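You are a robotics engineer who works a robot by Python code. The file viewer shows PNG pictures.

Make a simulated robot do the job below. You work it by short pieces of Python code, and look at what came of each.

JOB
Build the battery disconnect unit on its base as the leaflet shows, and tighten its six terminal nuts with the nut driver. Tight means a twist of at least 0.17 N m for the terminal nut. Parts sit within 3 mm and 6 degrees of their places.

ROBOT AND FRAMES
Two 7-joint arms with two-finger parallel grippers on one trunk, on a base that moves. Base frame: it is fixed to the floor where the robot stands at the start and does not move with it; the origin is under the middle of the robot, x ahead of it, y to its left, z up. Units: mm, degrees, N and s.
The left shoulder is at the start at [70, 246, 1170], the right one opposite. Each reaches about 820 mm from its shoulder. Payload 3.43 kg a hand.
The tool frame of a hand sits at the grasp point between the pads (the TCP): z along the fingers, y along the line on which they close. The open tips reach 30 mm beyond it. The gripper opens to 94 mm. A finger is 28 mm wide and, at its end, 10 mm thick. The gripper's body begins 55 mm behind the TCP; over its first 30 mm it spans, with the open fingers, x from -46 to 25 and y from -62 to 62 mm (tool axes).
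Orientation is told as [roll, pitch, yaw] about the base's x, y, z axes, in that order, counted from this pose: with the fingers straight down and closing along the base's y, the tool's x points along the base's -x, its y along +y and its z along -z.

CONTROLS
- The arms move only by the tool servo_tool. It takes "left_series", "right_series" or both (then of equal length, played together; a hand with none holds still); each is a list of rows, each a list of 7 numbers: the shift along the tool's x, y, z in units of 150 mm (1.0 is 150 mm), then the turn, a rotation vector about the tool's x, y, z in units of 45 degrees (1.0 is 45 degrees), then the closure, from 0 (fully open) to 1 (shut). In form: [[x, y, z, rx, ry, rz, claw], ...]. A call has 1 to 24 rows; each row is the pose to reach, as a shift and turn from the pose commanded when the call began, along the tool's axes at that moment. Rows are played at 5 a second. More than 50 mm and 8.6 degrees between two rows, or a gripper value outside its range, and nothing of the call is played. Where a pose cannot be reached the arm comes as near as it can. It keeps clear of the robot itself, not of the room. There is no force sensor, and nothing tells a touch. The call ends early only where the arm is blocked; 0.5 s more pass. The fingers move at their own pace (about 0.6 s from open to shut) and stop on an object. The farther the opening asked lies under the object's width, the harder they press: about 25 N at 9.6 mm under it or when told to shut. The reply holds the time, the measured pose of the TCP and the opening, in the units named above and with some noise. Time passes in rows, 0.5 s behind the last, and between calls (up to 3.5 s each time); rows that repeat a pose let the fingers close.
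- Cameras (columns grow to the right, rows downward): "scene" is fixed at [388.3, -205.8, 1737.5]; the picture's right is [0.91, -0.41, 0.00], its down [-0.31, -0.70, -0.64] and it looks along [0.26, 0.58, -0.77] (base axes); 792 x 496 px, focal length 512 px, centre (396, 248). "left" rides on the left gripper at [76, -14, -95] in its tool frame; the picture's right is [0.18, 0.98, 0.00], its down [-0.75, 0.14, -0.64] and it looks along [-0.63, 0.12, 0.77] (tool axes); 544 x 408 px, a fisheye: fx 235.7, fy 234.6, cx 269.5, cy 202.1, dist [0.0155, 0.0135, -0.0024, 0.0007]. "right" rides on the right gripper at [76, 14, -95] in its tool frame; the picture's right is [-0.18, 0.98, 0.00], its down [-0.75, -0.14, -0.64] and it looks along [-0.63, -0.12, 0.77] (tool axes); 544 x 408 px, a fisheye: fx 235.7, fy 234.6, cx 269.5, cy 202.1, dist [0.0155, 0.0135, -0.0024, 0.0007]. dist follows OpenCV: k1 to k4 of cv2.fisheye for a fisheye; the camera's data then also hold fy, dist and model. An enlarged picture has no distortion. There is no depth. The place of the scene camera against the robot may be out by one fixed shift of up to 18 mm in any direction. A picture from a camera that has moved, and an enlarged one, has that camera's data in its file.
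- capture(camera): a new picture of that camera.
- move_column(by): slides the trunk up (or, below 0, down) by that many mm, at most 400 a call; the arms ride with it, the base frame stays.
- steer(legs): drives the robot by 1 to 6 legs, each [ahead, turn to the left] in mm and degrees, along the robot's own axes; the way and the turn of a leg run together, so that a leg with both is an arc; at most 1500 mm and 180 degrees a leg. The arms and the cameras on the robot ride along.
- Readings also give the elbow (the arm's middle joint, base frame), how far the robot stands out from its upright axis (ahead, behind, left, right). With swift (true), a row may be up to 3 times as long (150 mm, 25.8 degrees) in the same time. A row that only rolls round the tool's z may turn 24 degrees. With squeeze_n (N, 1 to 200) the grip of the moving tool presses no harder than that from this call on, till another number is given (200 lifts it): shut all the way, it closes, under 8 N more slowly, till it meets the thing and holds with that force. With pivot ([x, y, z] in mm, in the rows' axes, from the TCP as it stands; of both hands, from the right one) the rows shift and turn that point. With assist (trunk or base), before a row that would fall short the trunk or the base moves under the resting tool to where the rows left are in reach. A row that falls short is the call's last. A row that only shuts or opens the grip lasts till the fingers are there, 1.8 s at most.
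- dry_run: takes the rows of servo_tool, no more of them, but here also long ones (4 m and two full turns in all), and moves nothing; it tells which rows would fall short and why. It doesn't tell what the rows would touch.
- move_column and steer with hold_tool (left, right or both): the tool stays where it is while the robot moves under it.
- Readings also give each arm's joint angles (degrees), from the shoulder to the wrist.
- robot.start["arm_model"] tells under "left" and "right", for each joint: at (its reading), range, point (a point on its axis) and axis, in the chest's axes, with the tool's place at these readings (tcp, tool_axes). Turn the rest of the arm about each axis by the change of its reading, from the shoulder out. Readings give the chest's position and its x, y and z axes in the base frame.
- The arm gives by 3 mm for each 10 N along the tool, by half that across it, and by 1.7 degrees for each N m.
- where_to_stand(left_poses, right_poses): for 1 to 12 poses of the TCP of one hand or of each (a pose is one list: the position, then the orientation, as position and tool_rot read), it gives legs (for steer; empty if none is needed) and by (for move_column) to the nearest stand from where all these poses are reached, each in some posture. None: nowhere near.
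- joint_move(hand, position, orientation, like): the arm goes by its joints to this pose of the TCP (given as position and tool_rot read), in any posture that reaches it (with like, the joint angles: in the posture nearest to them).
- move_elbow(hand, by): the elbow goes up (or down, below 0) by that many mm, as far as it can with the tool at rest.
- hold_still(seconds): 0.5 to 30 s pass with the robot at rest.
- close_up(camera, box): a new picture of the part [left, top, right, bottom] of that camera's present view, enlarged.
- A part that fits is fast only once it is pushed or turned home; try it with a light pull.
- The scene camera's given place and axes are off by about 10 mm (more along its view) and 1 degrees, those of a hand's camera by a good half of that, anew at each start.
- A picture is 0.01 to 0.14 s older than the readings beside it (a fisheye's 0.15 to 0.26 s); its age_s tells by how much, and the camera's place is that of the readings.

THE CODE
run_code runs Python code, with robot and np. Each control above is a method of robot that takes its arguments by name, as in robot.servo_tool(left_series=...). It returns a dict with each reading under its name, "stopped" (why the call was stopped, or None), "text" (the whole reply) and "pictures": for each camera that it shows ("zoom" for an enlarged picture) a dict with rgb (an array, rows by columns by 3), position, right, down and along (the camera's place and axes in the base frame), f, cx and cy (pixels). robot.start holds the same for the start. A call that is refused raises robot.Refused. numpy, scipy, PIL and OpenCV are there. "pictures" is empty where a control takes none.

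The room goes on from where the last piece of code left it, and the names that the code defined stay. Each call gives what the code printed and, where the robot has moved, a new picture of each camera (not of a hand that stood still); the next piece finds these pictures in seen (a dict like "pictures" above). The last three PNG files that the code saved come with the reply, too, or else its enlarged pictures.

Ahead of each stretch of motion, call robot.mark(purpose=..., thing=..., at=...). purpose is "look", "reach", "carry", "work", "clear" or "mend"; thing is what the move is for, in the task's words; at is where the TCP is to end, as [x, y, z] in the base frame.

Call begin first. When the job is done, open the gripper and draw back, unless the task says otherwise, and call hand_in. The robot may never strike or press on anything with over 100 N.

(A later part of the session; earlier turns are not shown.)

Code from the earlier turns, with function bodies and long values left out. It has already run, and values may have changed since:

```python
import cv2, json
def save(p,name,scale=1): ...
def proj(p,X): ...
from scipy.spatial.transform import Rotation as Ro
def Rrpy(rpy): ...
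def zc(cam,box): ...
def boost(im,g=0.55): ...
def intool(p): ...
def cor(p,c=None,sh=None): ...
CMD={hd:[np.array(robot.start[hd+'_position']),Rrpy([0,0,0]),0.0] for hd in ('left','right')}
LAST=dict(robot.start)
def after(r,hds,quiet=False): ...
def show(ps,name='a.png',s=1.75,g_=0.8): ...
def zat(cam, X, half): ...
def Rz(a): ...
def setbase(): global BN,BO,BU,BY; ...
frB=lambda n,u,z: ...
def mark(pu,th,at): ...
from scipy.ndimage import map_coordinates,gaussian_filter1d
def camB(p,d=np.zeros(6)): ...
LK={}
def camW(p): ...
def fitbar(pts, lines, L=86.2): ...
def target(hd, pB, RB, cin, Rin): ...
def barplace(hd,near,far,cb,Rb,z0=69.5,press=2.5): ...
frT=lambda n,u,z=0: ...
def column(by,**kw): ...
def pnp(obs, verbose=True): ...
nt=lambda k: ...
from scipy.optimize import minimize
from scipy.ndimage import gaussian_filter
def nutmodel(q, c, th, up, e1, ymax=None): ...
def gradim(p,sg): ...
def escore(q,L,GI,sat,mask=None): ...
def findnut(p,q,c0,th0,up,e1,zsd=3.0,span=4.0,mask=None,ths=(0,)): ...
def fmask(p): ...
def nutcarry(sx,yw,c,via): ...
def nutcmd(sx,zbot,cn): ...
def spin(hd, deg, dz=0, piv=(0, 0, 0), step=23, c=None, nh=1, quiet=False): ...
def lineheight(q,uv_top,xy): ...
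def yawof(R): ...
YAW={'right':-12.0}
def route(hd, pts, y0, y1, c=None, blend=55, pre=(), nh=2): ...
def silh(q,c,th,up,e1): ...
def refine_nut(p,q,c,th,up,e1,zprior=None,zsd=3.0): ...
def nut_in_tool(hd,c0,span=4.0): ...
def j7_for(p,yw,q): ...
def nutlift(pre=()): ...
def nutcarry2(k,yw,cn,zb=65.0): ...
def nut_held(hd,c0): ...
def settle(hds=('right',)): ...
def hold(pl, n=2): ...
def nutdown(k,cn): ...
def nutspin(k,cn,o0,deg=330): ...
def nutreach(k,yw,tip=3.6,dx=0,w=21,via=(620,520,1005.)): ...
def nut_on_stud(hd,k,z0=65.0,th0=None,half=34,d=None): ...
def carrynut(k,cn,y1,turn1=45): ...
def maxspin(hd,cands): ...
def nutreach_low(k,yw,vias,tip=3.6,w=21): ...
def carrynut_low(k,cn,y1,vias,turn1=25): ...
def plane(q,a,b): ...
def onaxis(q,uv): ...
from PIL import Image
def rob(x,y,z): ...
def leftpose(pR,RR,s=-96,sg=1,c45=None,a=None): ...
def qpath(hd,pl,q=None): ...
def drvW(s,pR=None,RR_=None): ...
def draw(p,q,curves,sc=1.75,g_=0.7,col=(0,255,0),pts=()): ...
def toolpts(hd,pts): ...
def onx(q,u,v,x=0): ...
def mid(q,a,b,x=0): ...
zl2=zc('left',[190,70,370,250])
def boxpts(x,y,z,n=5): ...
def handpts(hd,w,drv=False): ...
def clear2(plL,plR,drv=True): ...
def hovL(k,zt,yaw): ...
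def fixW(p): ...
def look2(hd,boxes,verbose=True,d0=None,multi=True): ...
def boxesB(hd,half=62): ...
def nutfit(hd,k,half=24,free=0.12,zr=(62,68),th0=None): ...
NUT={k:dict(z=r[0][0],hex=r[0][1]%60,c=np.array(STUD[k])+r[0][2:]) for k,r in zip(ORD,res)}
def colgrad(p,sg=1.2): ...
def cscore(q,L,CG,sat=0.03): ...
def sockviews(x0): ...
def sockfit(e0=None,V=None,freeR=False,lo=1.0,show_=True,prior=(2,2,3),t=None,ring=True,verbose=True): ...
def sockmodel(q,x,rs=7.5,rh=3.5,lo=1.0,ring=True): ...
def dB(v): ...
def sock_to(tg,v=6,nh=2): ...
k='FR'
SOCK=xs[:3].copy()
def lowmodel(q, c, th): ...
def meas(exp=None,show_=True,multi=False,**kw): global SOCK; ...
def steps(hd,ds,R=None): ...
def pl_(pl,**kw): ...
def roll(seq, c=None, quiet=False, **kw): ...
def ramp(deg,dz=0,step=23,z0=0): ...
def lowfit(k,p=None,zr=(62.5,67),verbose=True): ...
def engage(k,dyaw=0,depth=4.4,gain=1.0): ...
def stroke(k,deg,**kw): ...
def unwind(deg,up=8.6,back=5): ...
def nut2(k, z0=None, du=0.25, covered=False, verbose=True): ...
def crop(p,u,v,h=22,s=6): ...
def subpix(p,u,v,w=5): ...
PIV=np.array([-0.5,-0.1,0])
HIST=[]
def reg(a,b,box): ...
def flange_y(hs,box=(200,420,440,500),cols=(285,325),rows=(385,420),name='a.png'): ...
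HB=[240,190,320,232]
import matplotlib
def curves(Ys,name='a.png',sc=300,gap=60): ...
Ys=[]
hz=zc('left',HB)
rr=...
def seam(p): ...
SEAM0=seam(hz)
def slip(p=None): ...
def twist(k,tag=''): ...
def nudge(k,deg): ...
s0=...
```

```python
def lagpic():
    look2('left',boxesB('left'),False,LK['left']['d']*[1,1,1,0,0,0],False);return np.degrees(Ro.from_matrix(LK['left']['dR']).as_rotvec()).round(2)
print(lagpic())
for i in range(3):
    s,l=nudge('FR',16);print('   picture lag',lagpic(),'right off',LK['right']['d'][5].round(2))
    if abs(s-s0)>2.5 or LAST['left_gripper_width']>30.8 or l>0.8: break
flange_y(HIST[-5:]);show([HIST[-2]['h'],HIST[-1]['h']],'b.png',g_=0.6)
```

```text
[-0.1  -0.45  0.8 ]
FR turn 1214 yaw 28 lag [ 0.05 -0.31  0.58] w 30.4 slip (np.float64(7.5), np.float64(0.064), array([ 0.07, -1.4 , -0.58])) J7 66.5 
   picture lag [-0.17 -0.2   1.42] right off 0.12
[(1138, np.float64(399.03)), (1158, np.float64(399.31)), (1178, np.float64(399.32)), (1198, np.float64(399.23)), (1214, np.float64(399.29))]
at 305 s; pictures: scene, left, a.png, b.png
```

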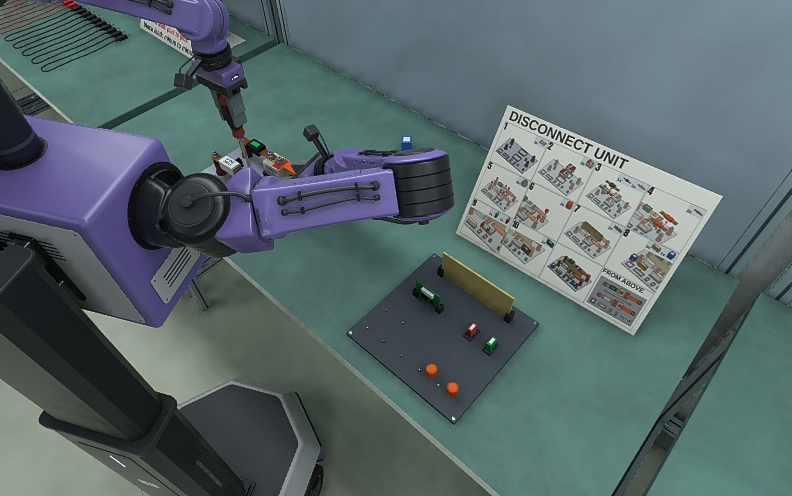

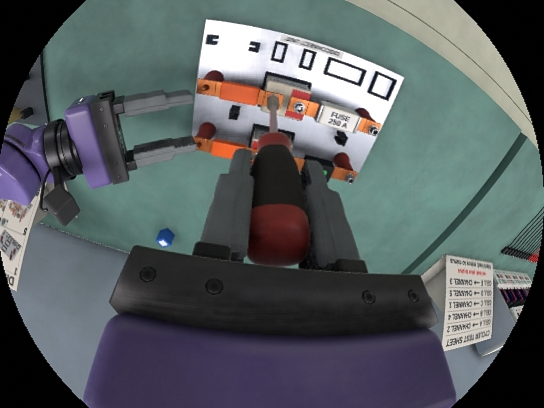

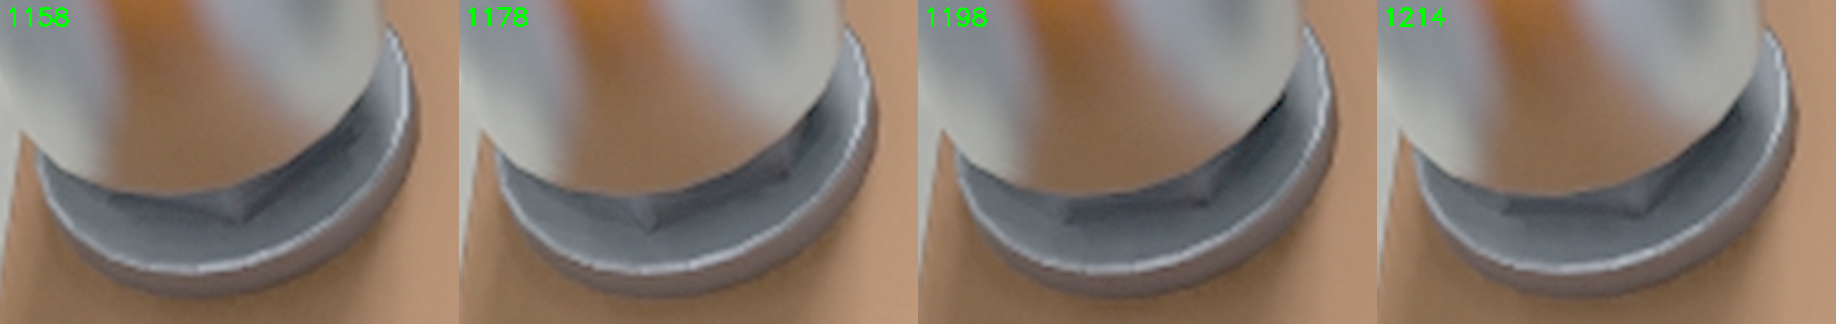

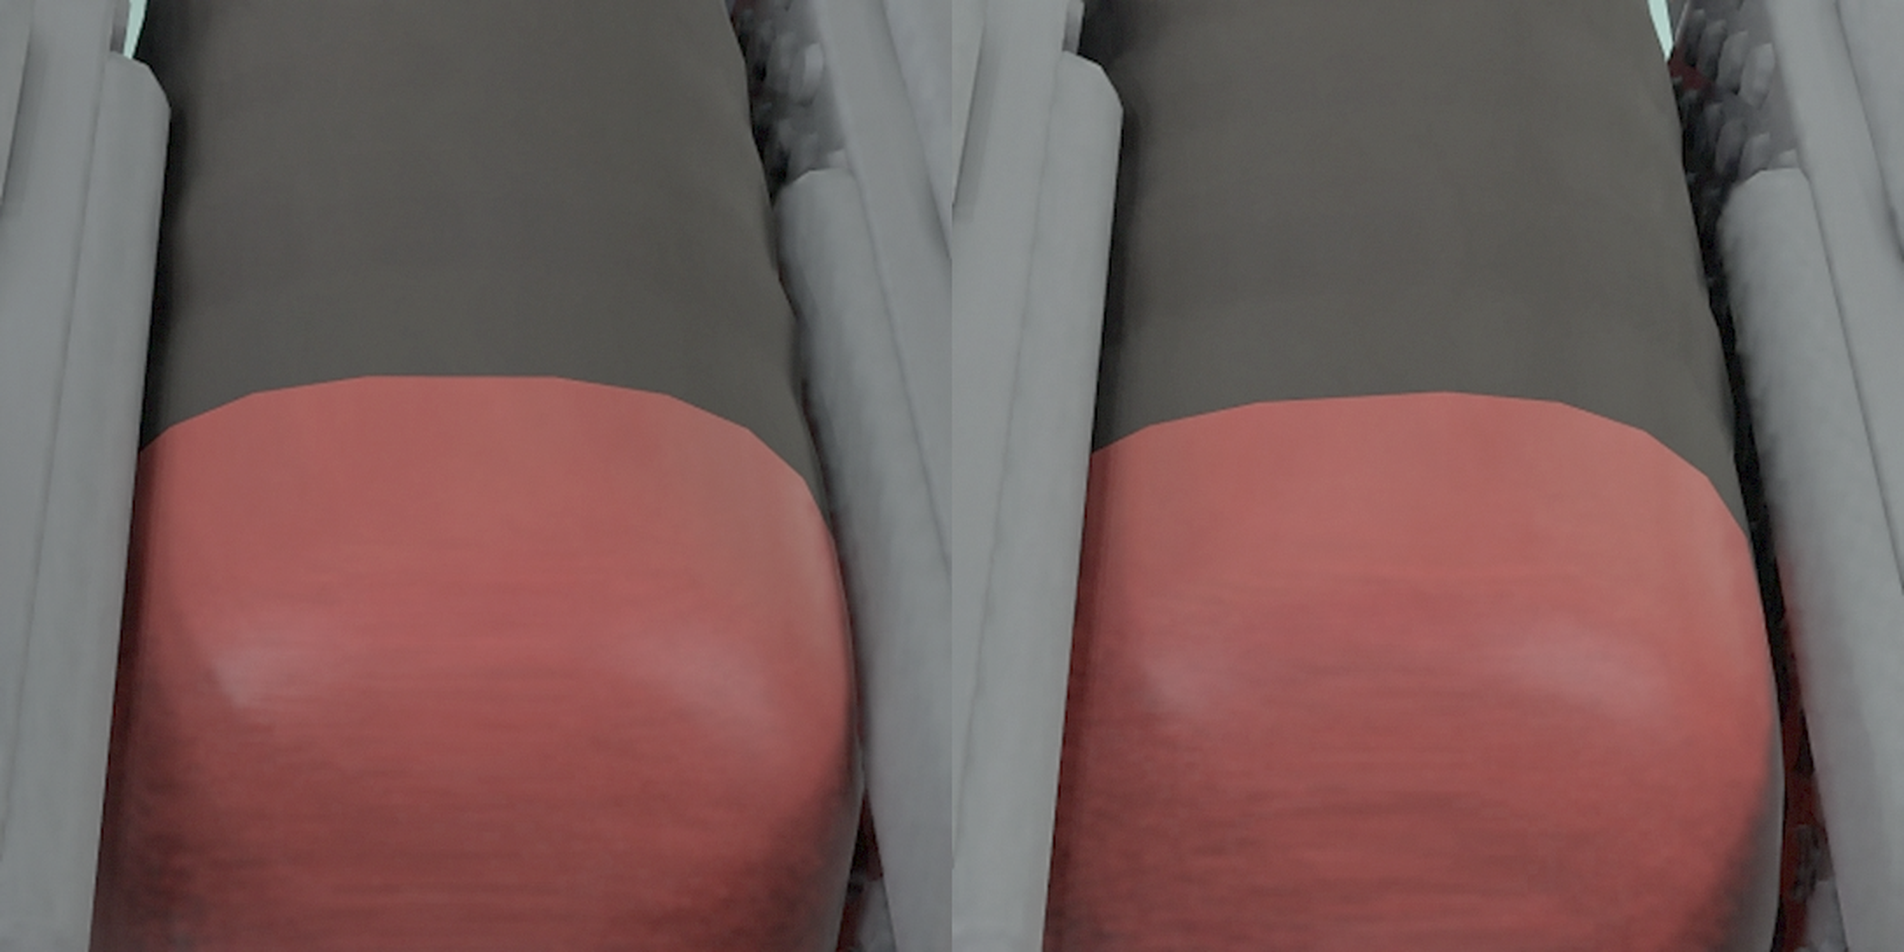

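```python
settle(('left',));twist('FR');print(lagpic(),LK['left']['off'])
meas(show_=True)
```

```text
FR turn 1214 yaw 28 lag [ 0.1  -0.4   0.48] w 30.4 slip (np.float64(7.5), np.float64(0.065), array([ 0.04, -1.38, -0.62])) J7 66.4 
[-0.13 -0.22  0.59] [-2.01  0.57 -0.35]
socket B [-18.17 -36.76  58.26   7.46   3.5 ] score 79 in tool [  0.76  -0.39 196.49]
  left tool B [-18.14 -35.9  254.75] rot off [-0.13 -0.21  0.59] | to nut [0.13 0.09] -3.74
at 306 s; pictures: scene, a.png
```

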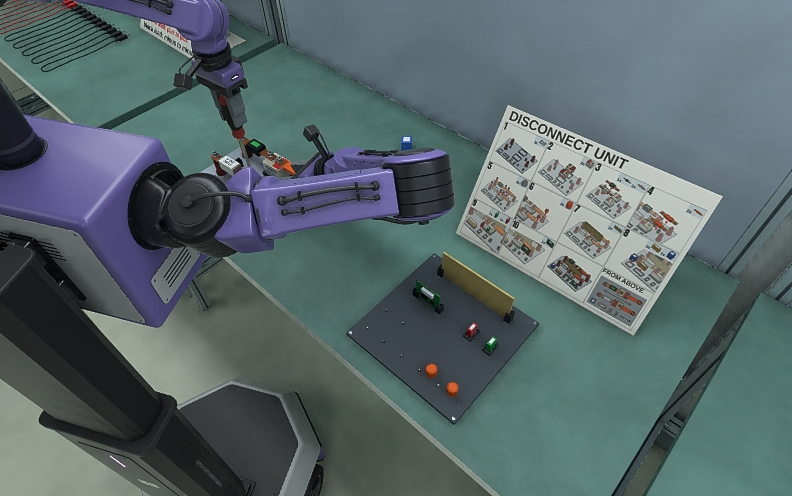

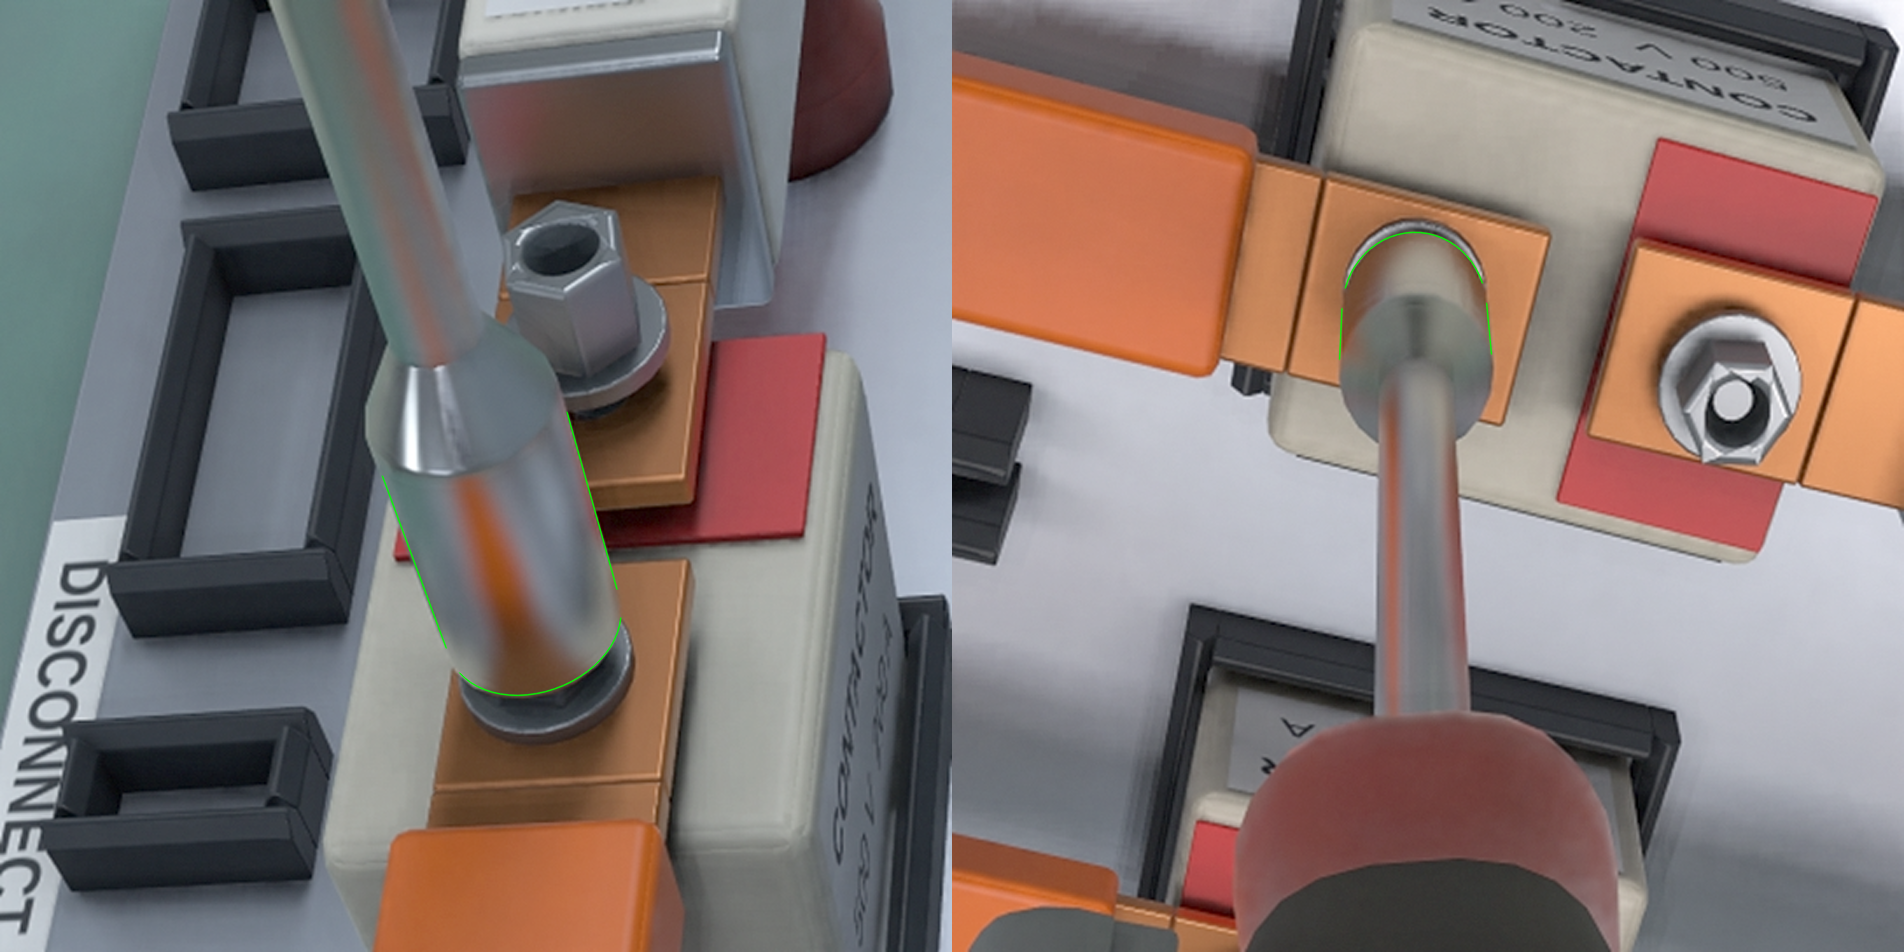

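```python
def nutstereo(k,verbose=True):
    V=[]
    for hd,half in (('right',20 if k[0]!='P' else 15),('left',16)):
        p=fixW(zat(hd,frB(*NUT[k]['c'],61),half));V.append((p,camB(p,LK[hd]['d']),gradim(p,1.3)))
    up=np.array([0,0,1.]);e1=np.array([1.,0,0]);x0=np.r_[NUT[k]['c'],NUT[k]['z'],NUT[k]['hex']]
    sc=lambda x:[escore(q,nutmodel(q,np.array(x[:3]),x[3],up,e1),GI,0.06) for p,q,GI in V];f=lambda x:-sum(sc(x))
    cand=sorted((f(x0+[a,b,c,0]),a,b,c) for a in (-.4,0,.4) for b in (-.8,-.4,0,.4,.8) for c in (-.6,-.3,0,.3,.6))[:3]
    s=min((minimize(f,x0+[a,b,c,0],method='Nelder-Mead',options=dict(initial_simplex=x0+[a,b,c,0]+np.vstack([np.zeros(4),np.diag([.15,.15,.15,2])]),xatol=0.01,fatol=0.01)) for _,a,b,c in cand),key=lambda s:s.fun);x=s.x
    if verbose: print(k,x.round(2),'scores',np.round(sc(x)),'was',x0.round(2))
    return x,np.vstack([draw(p,q,nutmodel(q,np.array(x[:3]),x[3],up,e1),sc=0.8) for p,q,GI in V]),sc(x)
NUT['FR'].update(z=62.1,done=True,seat=1150);NUT['FL']['hex']=40.0
rs_=[nutstereo(k_) for k_ in ('FL','PF','PR','RL')]
Image.fromarray(np.hstack([r_[1] for r_ in rs_])).save('a.png')
```

```text
FL [-17.81  -2.62  65.44  40.02] scores [79. 89.] was [-17.85  -2.65  65.41  40.  ]
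PF [-17.98 105.55  65.88  58.83] scores [76. 95.] was [-17.94 105.31  65.99  58.96]
PR [ 66.58 105.86  65.56   1.46] scores [85. 90.] was [ 66.27 105.31  65.94   1.23]
RL [66.92 -3.42 65.56 22.6 ] scores [96.  2.] was [67.01 -2.8  65.09 22.21]
at 306 s; pictures: a.png
```

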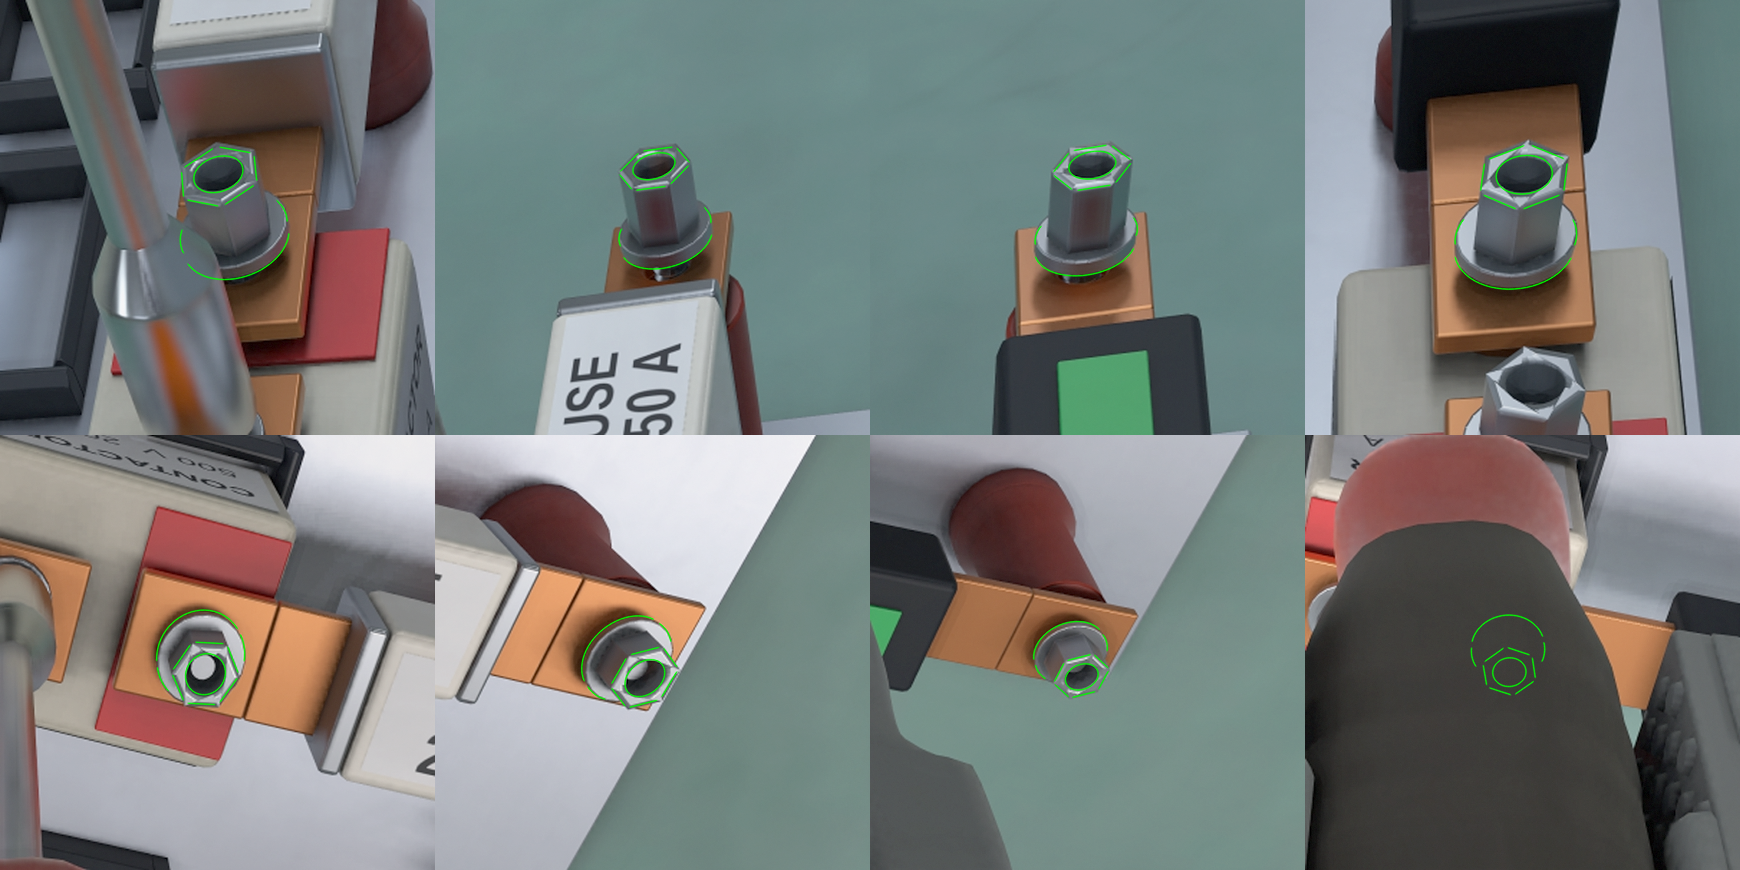

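```python
for k_,r_ in zip(('FL','PF','PR'),rs_): NUT[k_].update(c=r_[0][:2].copy(),z=r_[0][2],hex=r_[0][3]%60,turn=0)
NUT['RL'].update(c=np.array([66.95,-3.3]),z=65.45,turn=0);NUT['RR']['turn']=0
def flow(seq,quiet=False,**kw):
    # seq: (clockwise angle, shift in the base's axes) per row, about the driver's axis
    p,R,c=CMD['left'];rows=[[float(v) for v in R.T@dB(d)/150]+[0.,0.,float(a/45),float(c)] for a,d in seq];piv=[float(a) for a in PIV]
    try: r=robot.servo_tool(left_series=rows,pivot=piv,**kw)
    except robot.Refused as e:
        print('  refused:',e);r=robot.servo_tool(left_series=rows,pivot=piv,swift=True,**kw)
    a,d=seq[-1];R1=R@Rz(a);CMD['left']=[p+R@PIV+dB(d)-R1@PIV,R1,c];YAW['left']-=a;after(r,['left'],quiet)
    if r['stopped']: raise RuntimeError('stopped')
    return r
PH0=41.0
def goto(k2,ymax=158,zc_=None,**kw):
    global k
    sl=slip()[0];y=(NUT[k2]['hex']-(PH0+sl)+BY);y=ymax-(ymax-y)%60;turn=YAW['left']-y
    zt=NUT[k2]['z']+4.2;zc_=zt if zc_ is None else zc_;up=zc_-SOCK[2];d=NUT[k2]['c']-SOCK[:2]
    seq=[(-2.5,[0,0,3]),(-3,[0,0,min(up,8)])]+([(-3,[0,0,up])] if up>9.5 else [(-3,[0,0,up])][:0]);seq[-1]=(-3,[0,0,up])
    n=max(int(np.ceil(abs(turn+3)/23)),int(np.ceil(np.linalg.norm(d)/30)))+1;s=np.ones(n);s[0]=s[-1]=0.5;s=np.cumsum(s)/s.sum()
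    seq+=[(-3+(turn+3)*a,[*(d*a),up+(zt-zc_)*np.clip((a-0.6)/0.4,0,1)]) for a in s]
    print('to',k2,'yaw',round(y,1),'slip',sl,'rows',len(seq));mark('carry','terminal nut',CMD['left'][0]+dB(seq[-1][1]));r=flow(seq,**kw);settle(('left',));k=k2;return r
TIP=np.array([0.76,-0.39,196.5]);PIV=np.array([0.76,-0.39,0])
r=goto('FL',squeeze_n=200);print([v for k_,v in r.items() if 'allow' in k_])
meas();print(slip(),LAST['left_gripper_width']);NUT['FR']['hex']=48
x,im=nutfit('right','FR',20,zr=(61,64));x2,im2=nut2('FL');Image.fromarray(np.hstack([cv2.resize(im,(952,952)),im2])).save('b.png')
```

```text
to FL yaw 138.1 slip 7.5 rows 9
  refused: row 4 steps farther than a row can; nothing moved
left t 308.3 cmd [ 411.27  789.8  1133.08] err [-0.07 -1.5  -0.58] [ 0.15 -0.13 -0.23] camerr None w 30.5 q [152.2, -11.3, 35.3, 92.3, 10.2, -69.1, 147.9] chest 1233.5
[[360.0, -30.0]]
socket B [-17.79  -2.84  69.88   7.46   3.5 ] score 75 in tool [  0.63  -0.25 196.47]
  left tool B [-18.42  -2.36 266.35] rot off [ 0.   -0.05 -0.07] | to nut [ 0.02 -0.22] 4.45
(np.float64(7.0), np.float64(0.063), array([-0.01, -1.29, -0.62])) 30.5
FR top z 62.44 hex 52.9 dxy [-0.62 -0.01] score 79
FL place [-17.86  -2.85] (was [-17.81  -2.62] ) hex 41.4 nut-yaw 49.9 score 53
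at 309 s; pictures: scene, left, a.png, b.png
```

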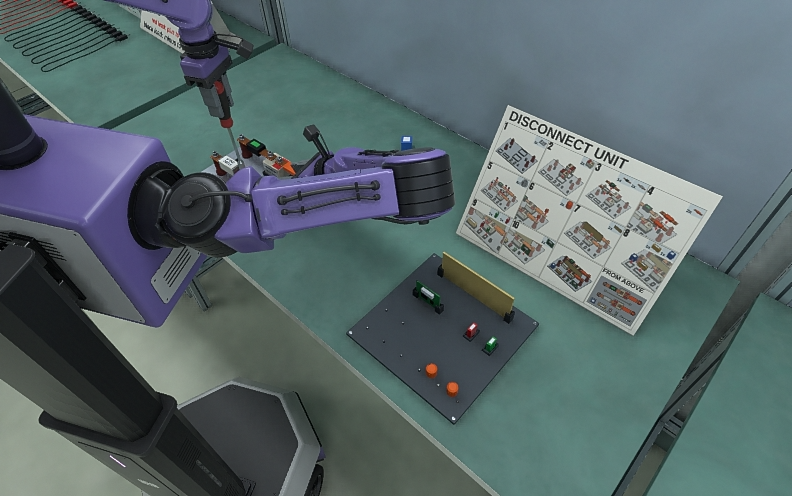

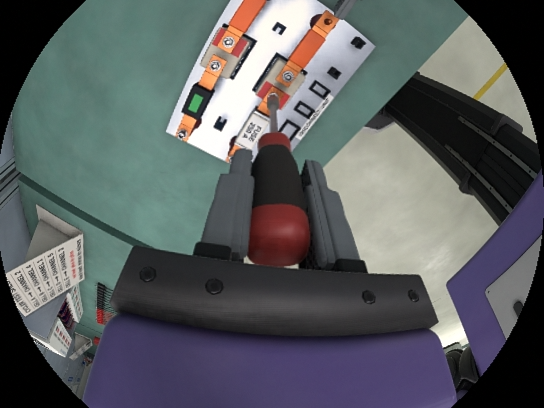

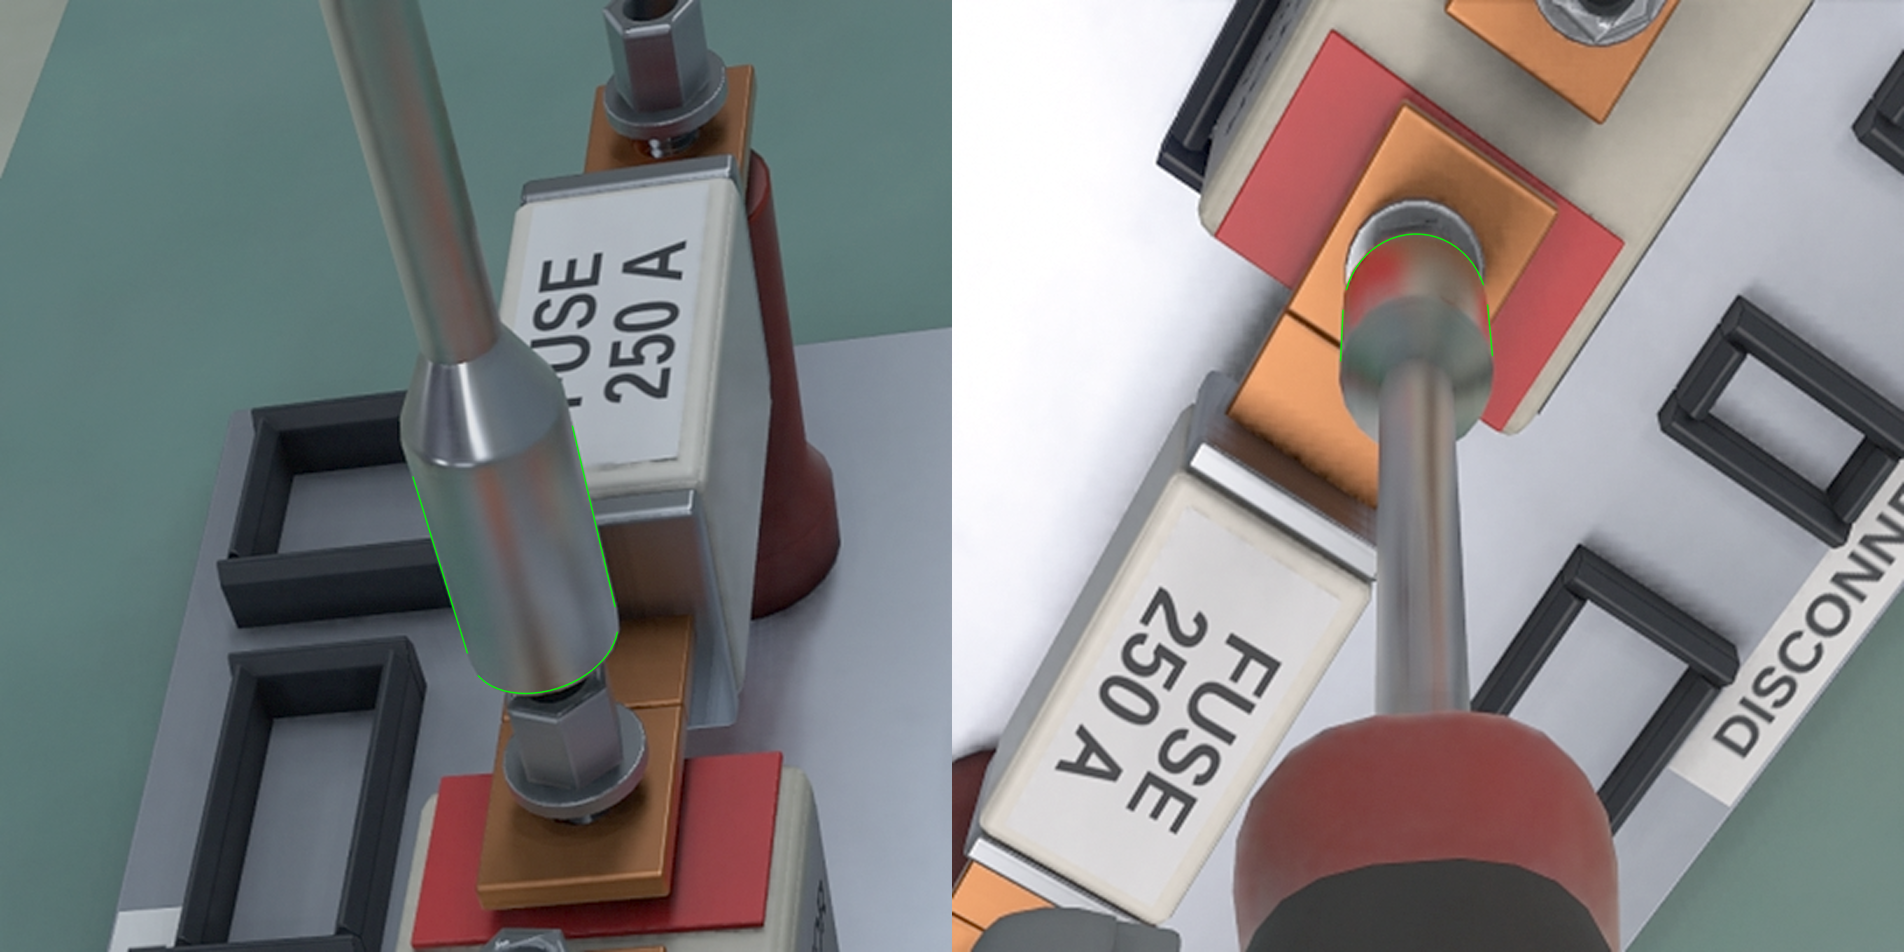

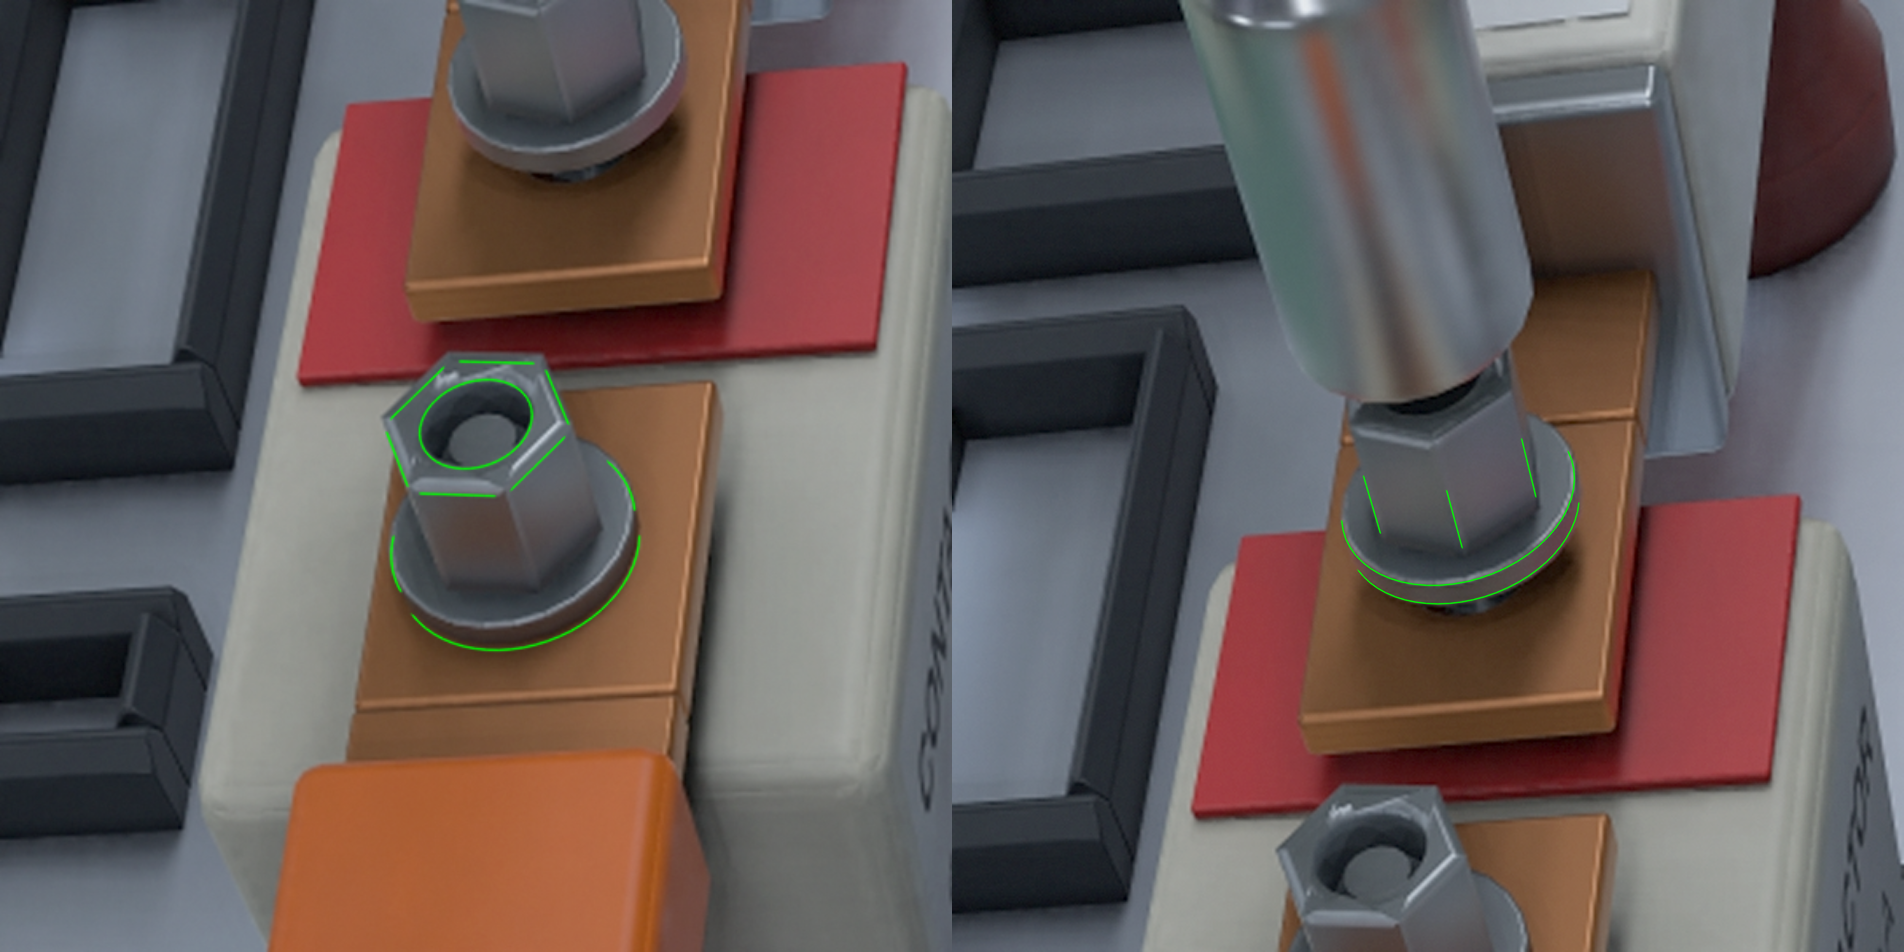

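```python
NUT['FR'].update(z=62.2,hex=52.9)
rs_=[nutstereo(k_) for k_ in ('FR','RR','RL','PR')]
Image.fromarray(np.hstack([r_[1] for r_ in rs_])).save('c.png')
ZSEAT=rs_[0][0][2]
def onstroke(k,deg,dyaw=0,depth=4.2,**kw):
    # lower the socket over the nut and turn, in one flow
    e=NUT[k]['c']-SOCK[:2];z0=SOCK[2];z1=NUT[k]['z']-depth;zt=NUT[k]['z']+0.6
    zs=[zt+1.2,zt-1.4,z1] if z0-zt>1.5 else [z0-0.4,zt-1.4,z1]
    if np.linalg.norm(e)>1.0: zs=[max(zs[0]+1.2,z0-1.5)]+zs
    seq=[(-dyaw,[*e,z-z0]) for z in zs]+[(-dyaw+a,[*e,z1-z0+dz]) for a,dz in ramp(deg,-deg/360)]
    mark('work','terminal nut',CMD['left'][0]+dB(seq[-1][1]));r=flow(seq,**kw);NUT[k]['z']-=(deg-4)/360;NUT[k]['turn']+=deg-4;NUT[k]['hex']=(NUT[k]['hex']-(deg-4))%60;return r
def rehover(k,deg=360):
    r=unwind(deg,up=8.4);meas(show_=False);x,im=nut2(k);sl=slip()
    dh=(x[2]-NUT[k]['hex']+30)%60-30;print('  hex against count',round(dh,1),'slip',sl,'left to seat',round((NUT[k]['z']-ZSEAT)*360))
    NUT[k]['c']=0.5*NUT[k]['c']+0.5*x[:2];NUT[k]['hex']=(NUT[k]['hex']+0.7*dh)%60;NUT[k]['z']+=0.7*dh/360;Image.fromarray(im).save('b.png')
    return ((NUT[k]['hex']-(YAW['left']-BY)-(PH0+sl[0]))+30)%60-30
TIP=np.array([0.63,-0.25,196.5]);PIV=np.array([0.63,-0.25,0])
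r=onstroke('FL',365);print(LAST['left_position'][2]-CMD['left'][0][2]);twist('FL')
dy=rehover('FL');print('dyaw',dy)
```

```text
FR [-18.2  -37.32  62.47  53.33] scores [82. 96.] was [-18.3  -36.85  62.2   52.9 ]
RR [ 67.08 -37.38  65.44  41.26] scores [92. 99.] was [ 67.1  -37.    65.13  41.16]
RL [66.97 -3.11 65.33 23.38] scores [96. 94.] was [66.95 -3.3  65.45 22.21]
PR [ 66.27 105.5   65.87   1.27] scores [83. 90.] was [ 66.58 105.86  65.56   1.46]
left t 313.3 cmd [ 411.18  790.04 1123.42] err [-0.38  0.16  0.28] [ 0.2  -0.5   0.07] camerr None w 30.4 q [84.8, 14.0, 107.6, 93.5, -44.3, -134.9, -148.6] chest 1236.9
0.2773048602259678
FL turn 361 yaw -227 lag [ 0.2  -0.5   0.07] w 30.4 slip (np.float64(7.0), np.float64(0.059), array([ 0.1 , -1.32, -0.69])) J7 -148.6 
left t 317.7 cmd [ 411.16  789.99 1131.82] err [-0.06 -0.49 -1.32] [ 0.45 -0.4  -0.23] camerr None w 30.4 q [152.1, -11.6, 35.1, 93.0, 9.7, -67.6, 147.2] chest 1237.3
socket B [-17.71  -2.02  67.83   7.46   3.5 ] score 74 in tool [  0.35   0.12 196.41]
  left tool B [-18.97  -1.95 264.24] rot off [ 0.09 -0.36 -0.16] | to nut [0.1 0.6] 3.4
FL place [-17.88  -2.7 ] (was [-17.81  -2.62] ) hex 36.2 nut-yaw 44.7 score 55
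  hex against count -2.8 slip (np.float64(7.0), np.float64(0.055), array([ 0.11, -1.23, -0.71])) left to seat 706
dyaw -2.484133629687392
at 318 s; pictures: scene, c.png, b.png
```

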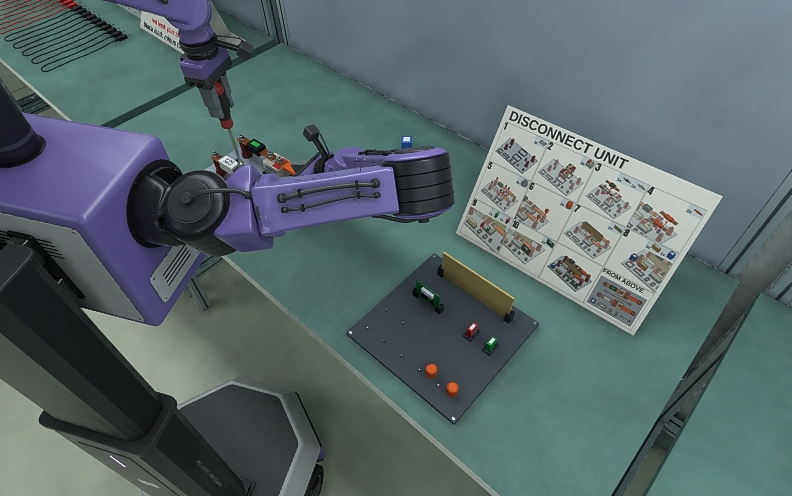

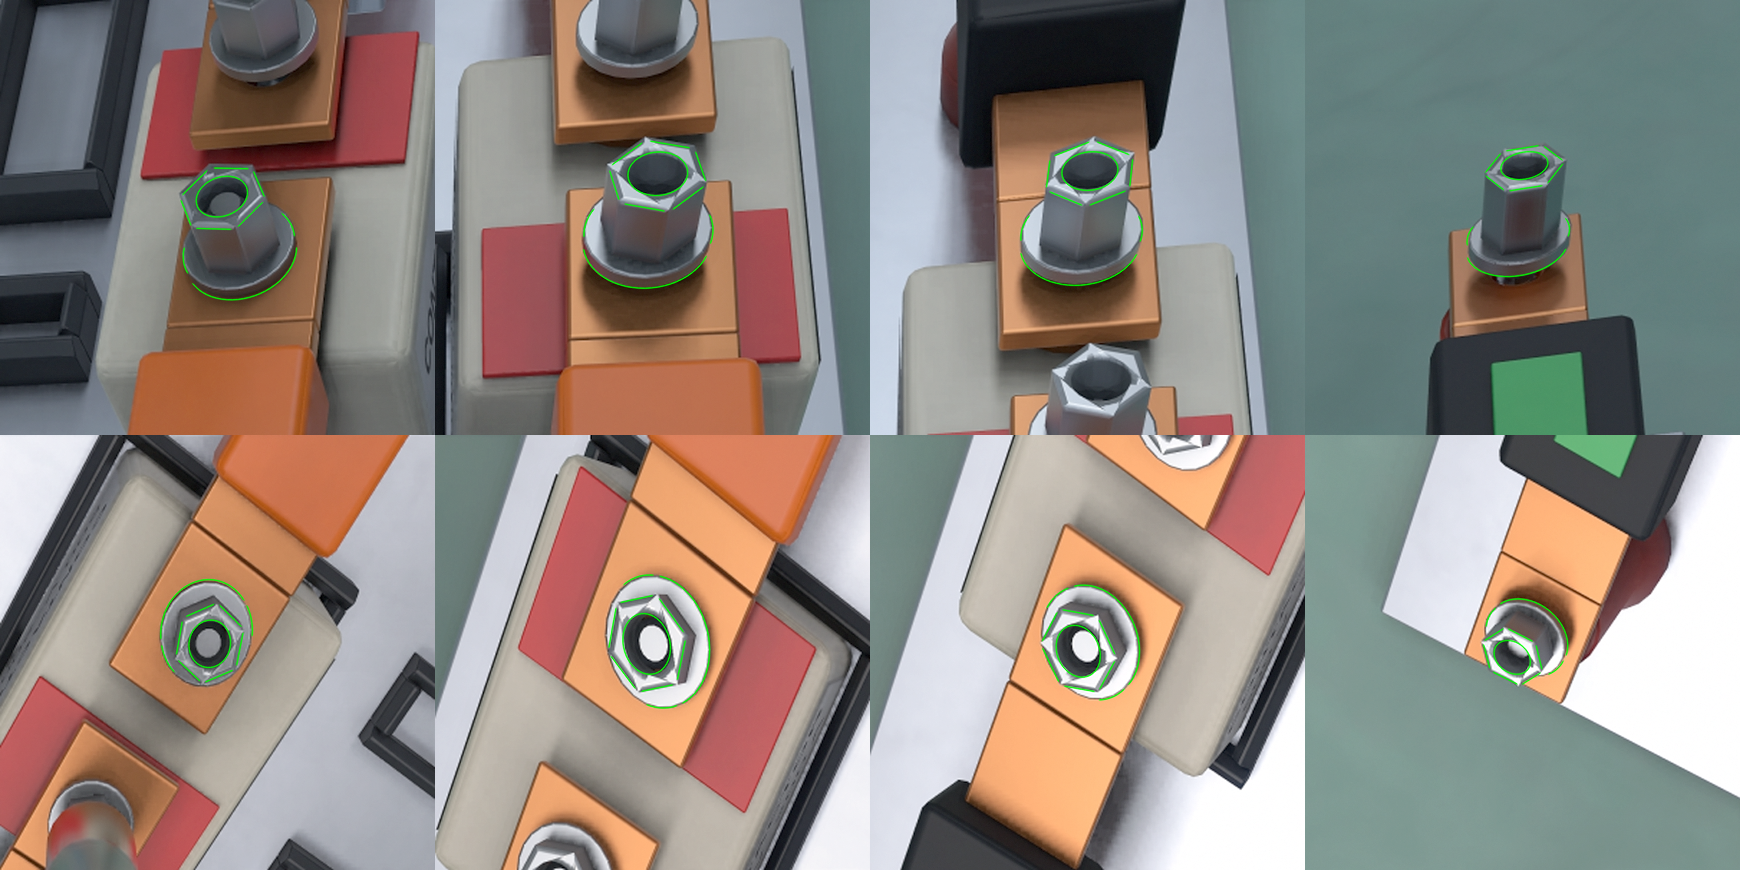

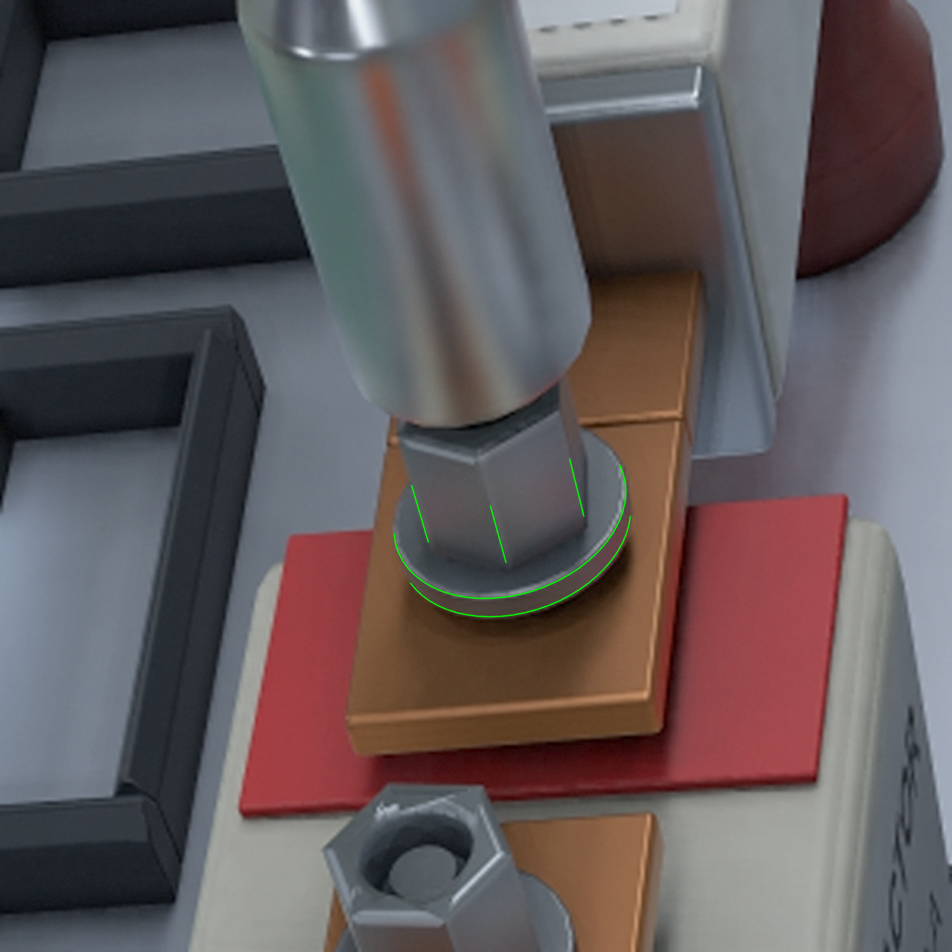

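```python
for k_,r_ in zip(('RR','RL','PR'),rs_[1:]): NUT[k_].update(c=r_[0][:2].copy(),z=r_[0][2],hex=r_[0][3]%60,turn=0)
ZSEAT=62.2
r=onstroke('FL',367,dy);twist('FL');dy=rehover('FL');print('dyaw',dy,YAW['left'])
r=onstroke('FL',365,dy);twist('FL');dy=rehover('FL',240);print('dyaw',dy,YAW['left'],NUT['FL'])
```

```text
left t 322.9 cmd [ 411.37  789.45 1123.2 ] err [-1.37 -0.45  3.2 ] [ 0.37 -0.47  0.05] camerr None w 30.4 q [85.2, 13.9, 107.3, 93.2, -44.3, -134.7, -153.2] chest 1239.8
FL turn 724 yaw -231 lag [ 0.37 -0.47  0.05] w 30.4 slip (np.float64(6.5), np.float64(0.054), array([ 0.07, -1.14, -0.73])) J7 -153.2 
left t 327.2 cmd [ 411.34  789.4  1131.6 ] err [ 0.06 -1.8  -0.6 ] [ 0.35 -0.22 -0.25] camerr None w 30.4 q [152.4, -12.5, 34.5, 92.8, 11.0, -67.7, 142.0] chest 1237.7
socket B [-17.96  -2.68  67.93   7.46   3.5 ] score 72 in tool [  0.43   0.03 196.52]
  left tool B [-18.77  -2.58 264.45] rot off [ 0.09 -0.21 -0.12] | to nut [-0.11 -0.02] 4.51
FL place [-17.98  -2.57] (was [-17.85  -2.66] ) hex 37.9 nut-yaw 50.9 score 53
  hex against count 3.9 slip (np.float64(6.5), np.float64(0.053), array([ 0.1 , -1.08, -0.73])) left to seat 439
dyaw 2.2162330757520294 133.64779548804123
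left t 332.3 cmd [ 411.37  789.51 1121.88] err [-1.17 -0.61  5.12] [ 0.39 -0.45  0.24] camerr None w 30.3 q [87.4, 14.6, 104.9, 93.4, -44.5, -131.2, -153.0] chest 1240.0
FL turn 1085 yaw -229 lag [ 0.39 -0.45  0.24] w 30.3 slip (np.float64(6.5), np.float64(0.051), array([ 0.16, -1.08, -0.71])) J7 -153.0 
left t 335.8 cmd [ 412.51  789.61 1130.28] err [ 0.39 -0.71 -0.58] [-0.1  -0.03 -0.16] camerr None w 30.3 q [133.9, 6.0, 55.6, 92.5, -20.6, -80.1, 51.3] chest 1237.5
socket B [-19.13  -3.1   66.9    7.46   3.5 ] score 75 in tool [  0.44  -0.09 196.63]
  left tool B [-18.27  -2.93 263.53] rot off [-0.05  0.12 -0.21] | to nut [-1.22 -0.48] 4.48
FL place [-17.73  -2.89] (was [-17.91  -2.61] ) hex 40.1 nut-yaw 50.9 score 49
  hex against count 4.4 slip (np.float64(6.5), np.float64(0.047), array([ 0.12, -1.  , -0.73])) left to seat 81
dyaw 2.0507591997475103 15.864028563793255 {'z': np.float64(62.43238421552761), 'hex': np.float64(38.79851194629661), 'c': array([-17.82,  -2.75]), 'turn': 1085}
at 336 s; pictures: scene, left, b.png
```

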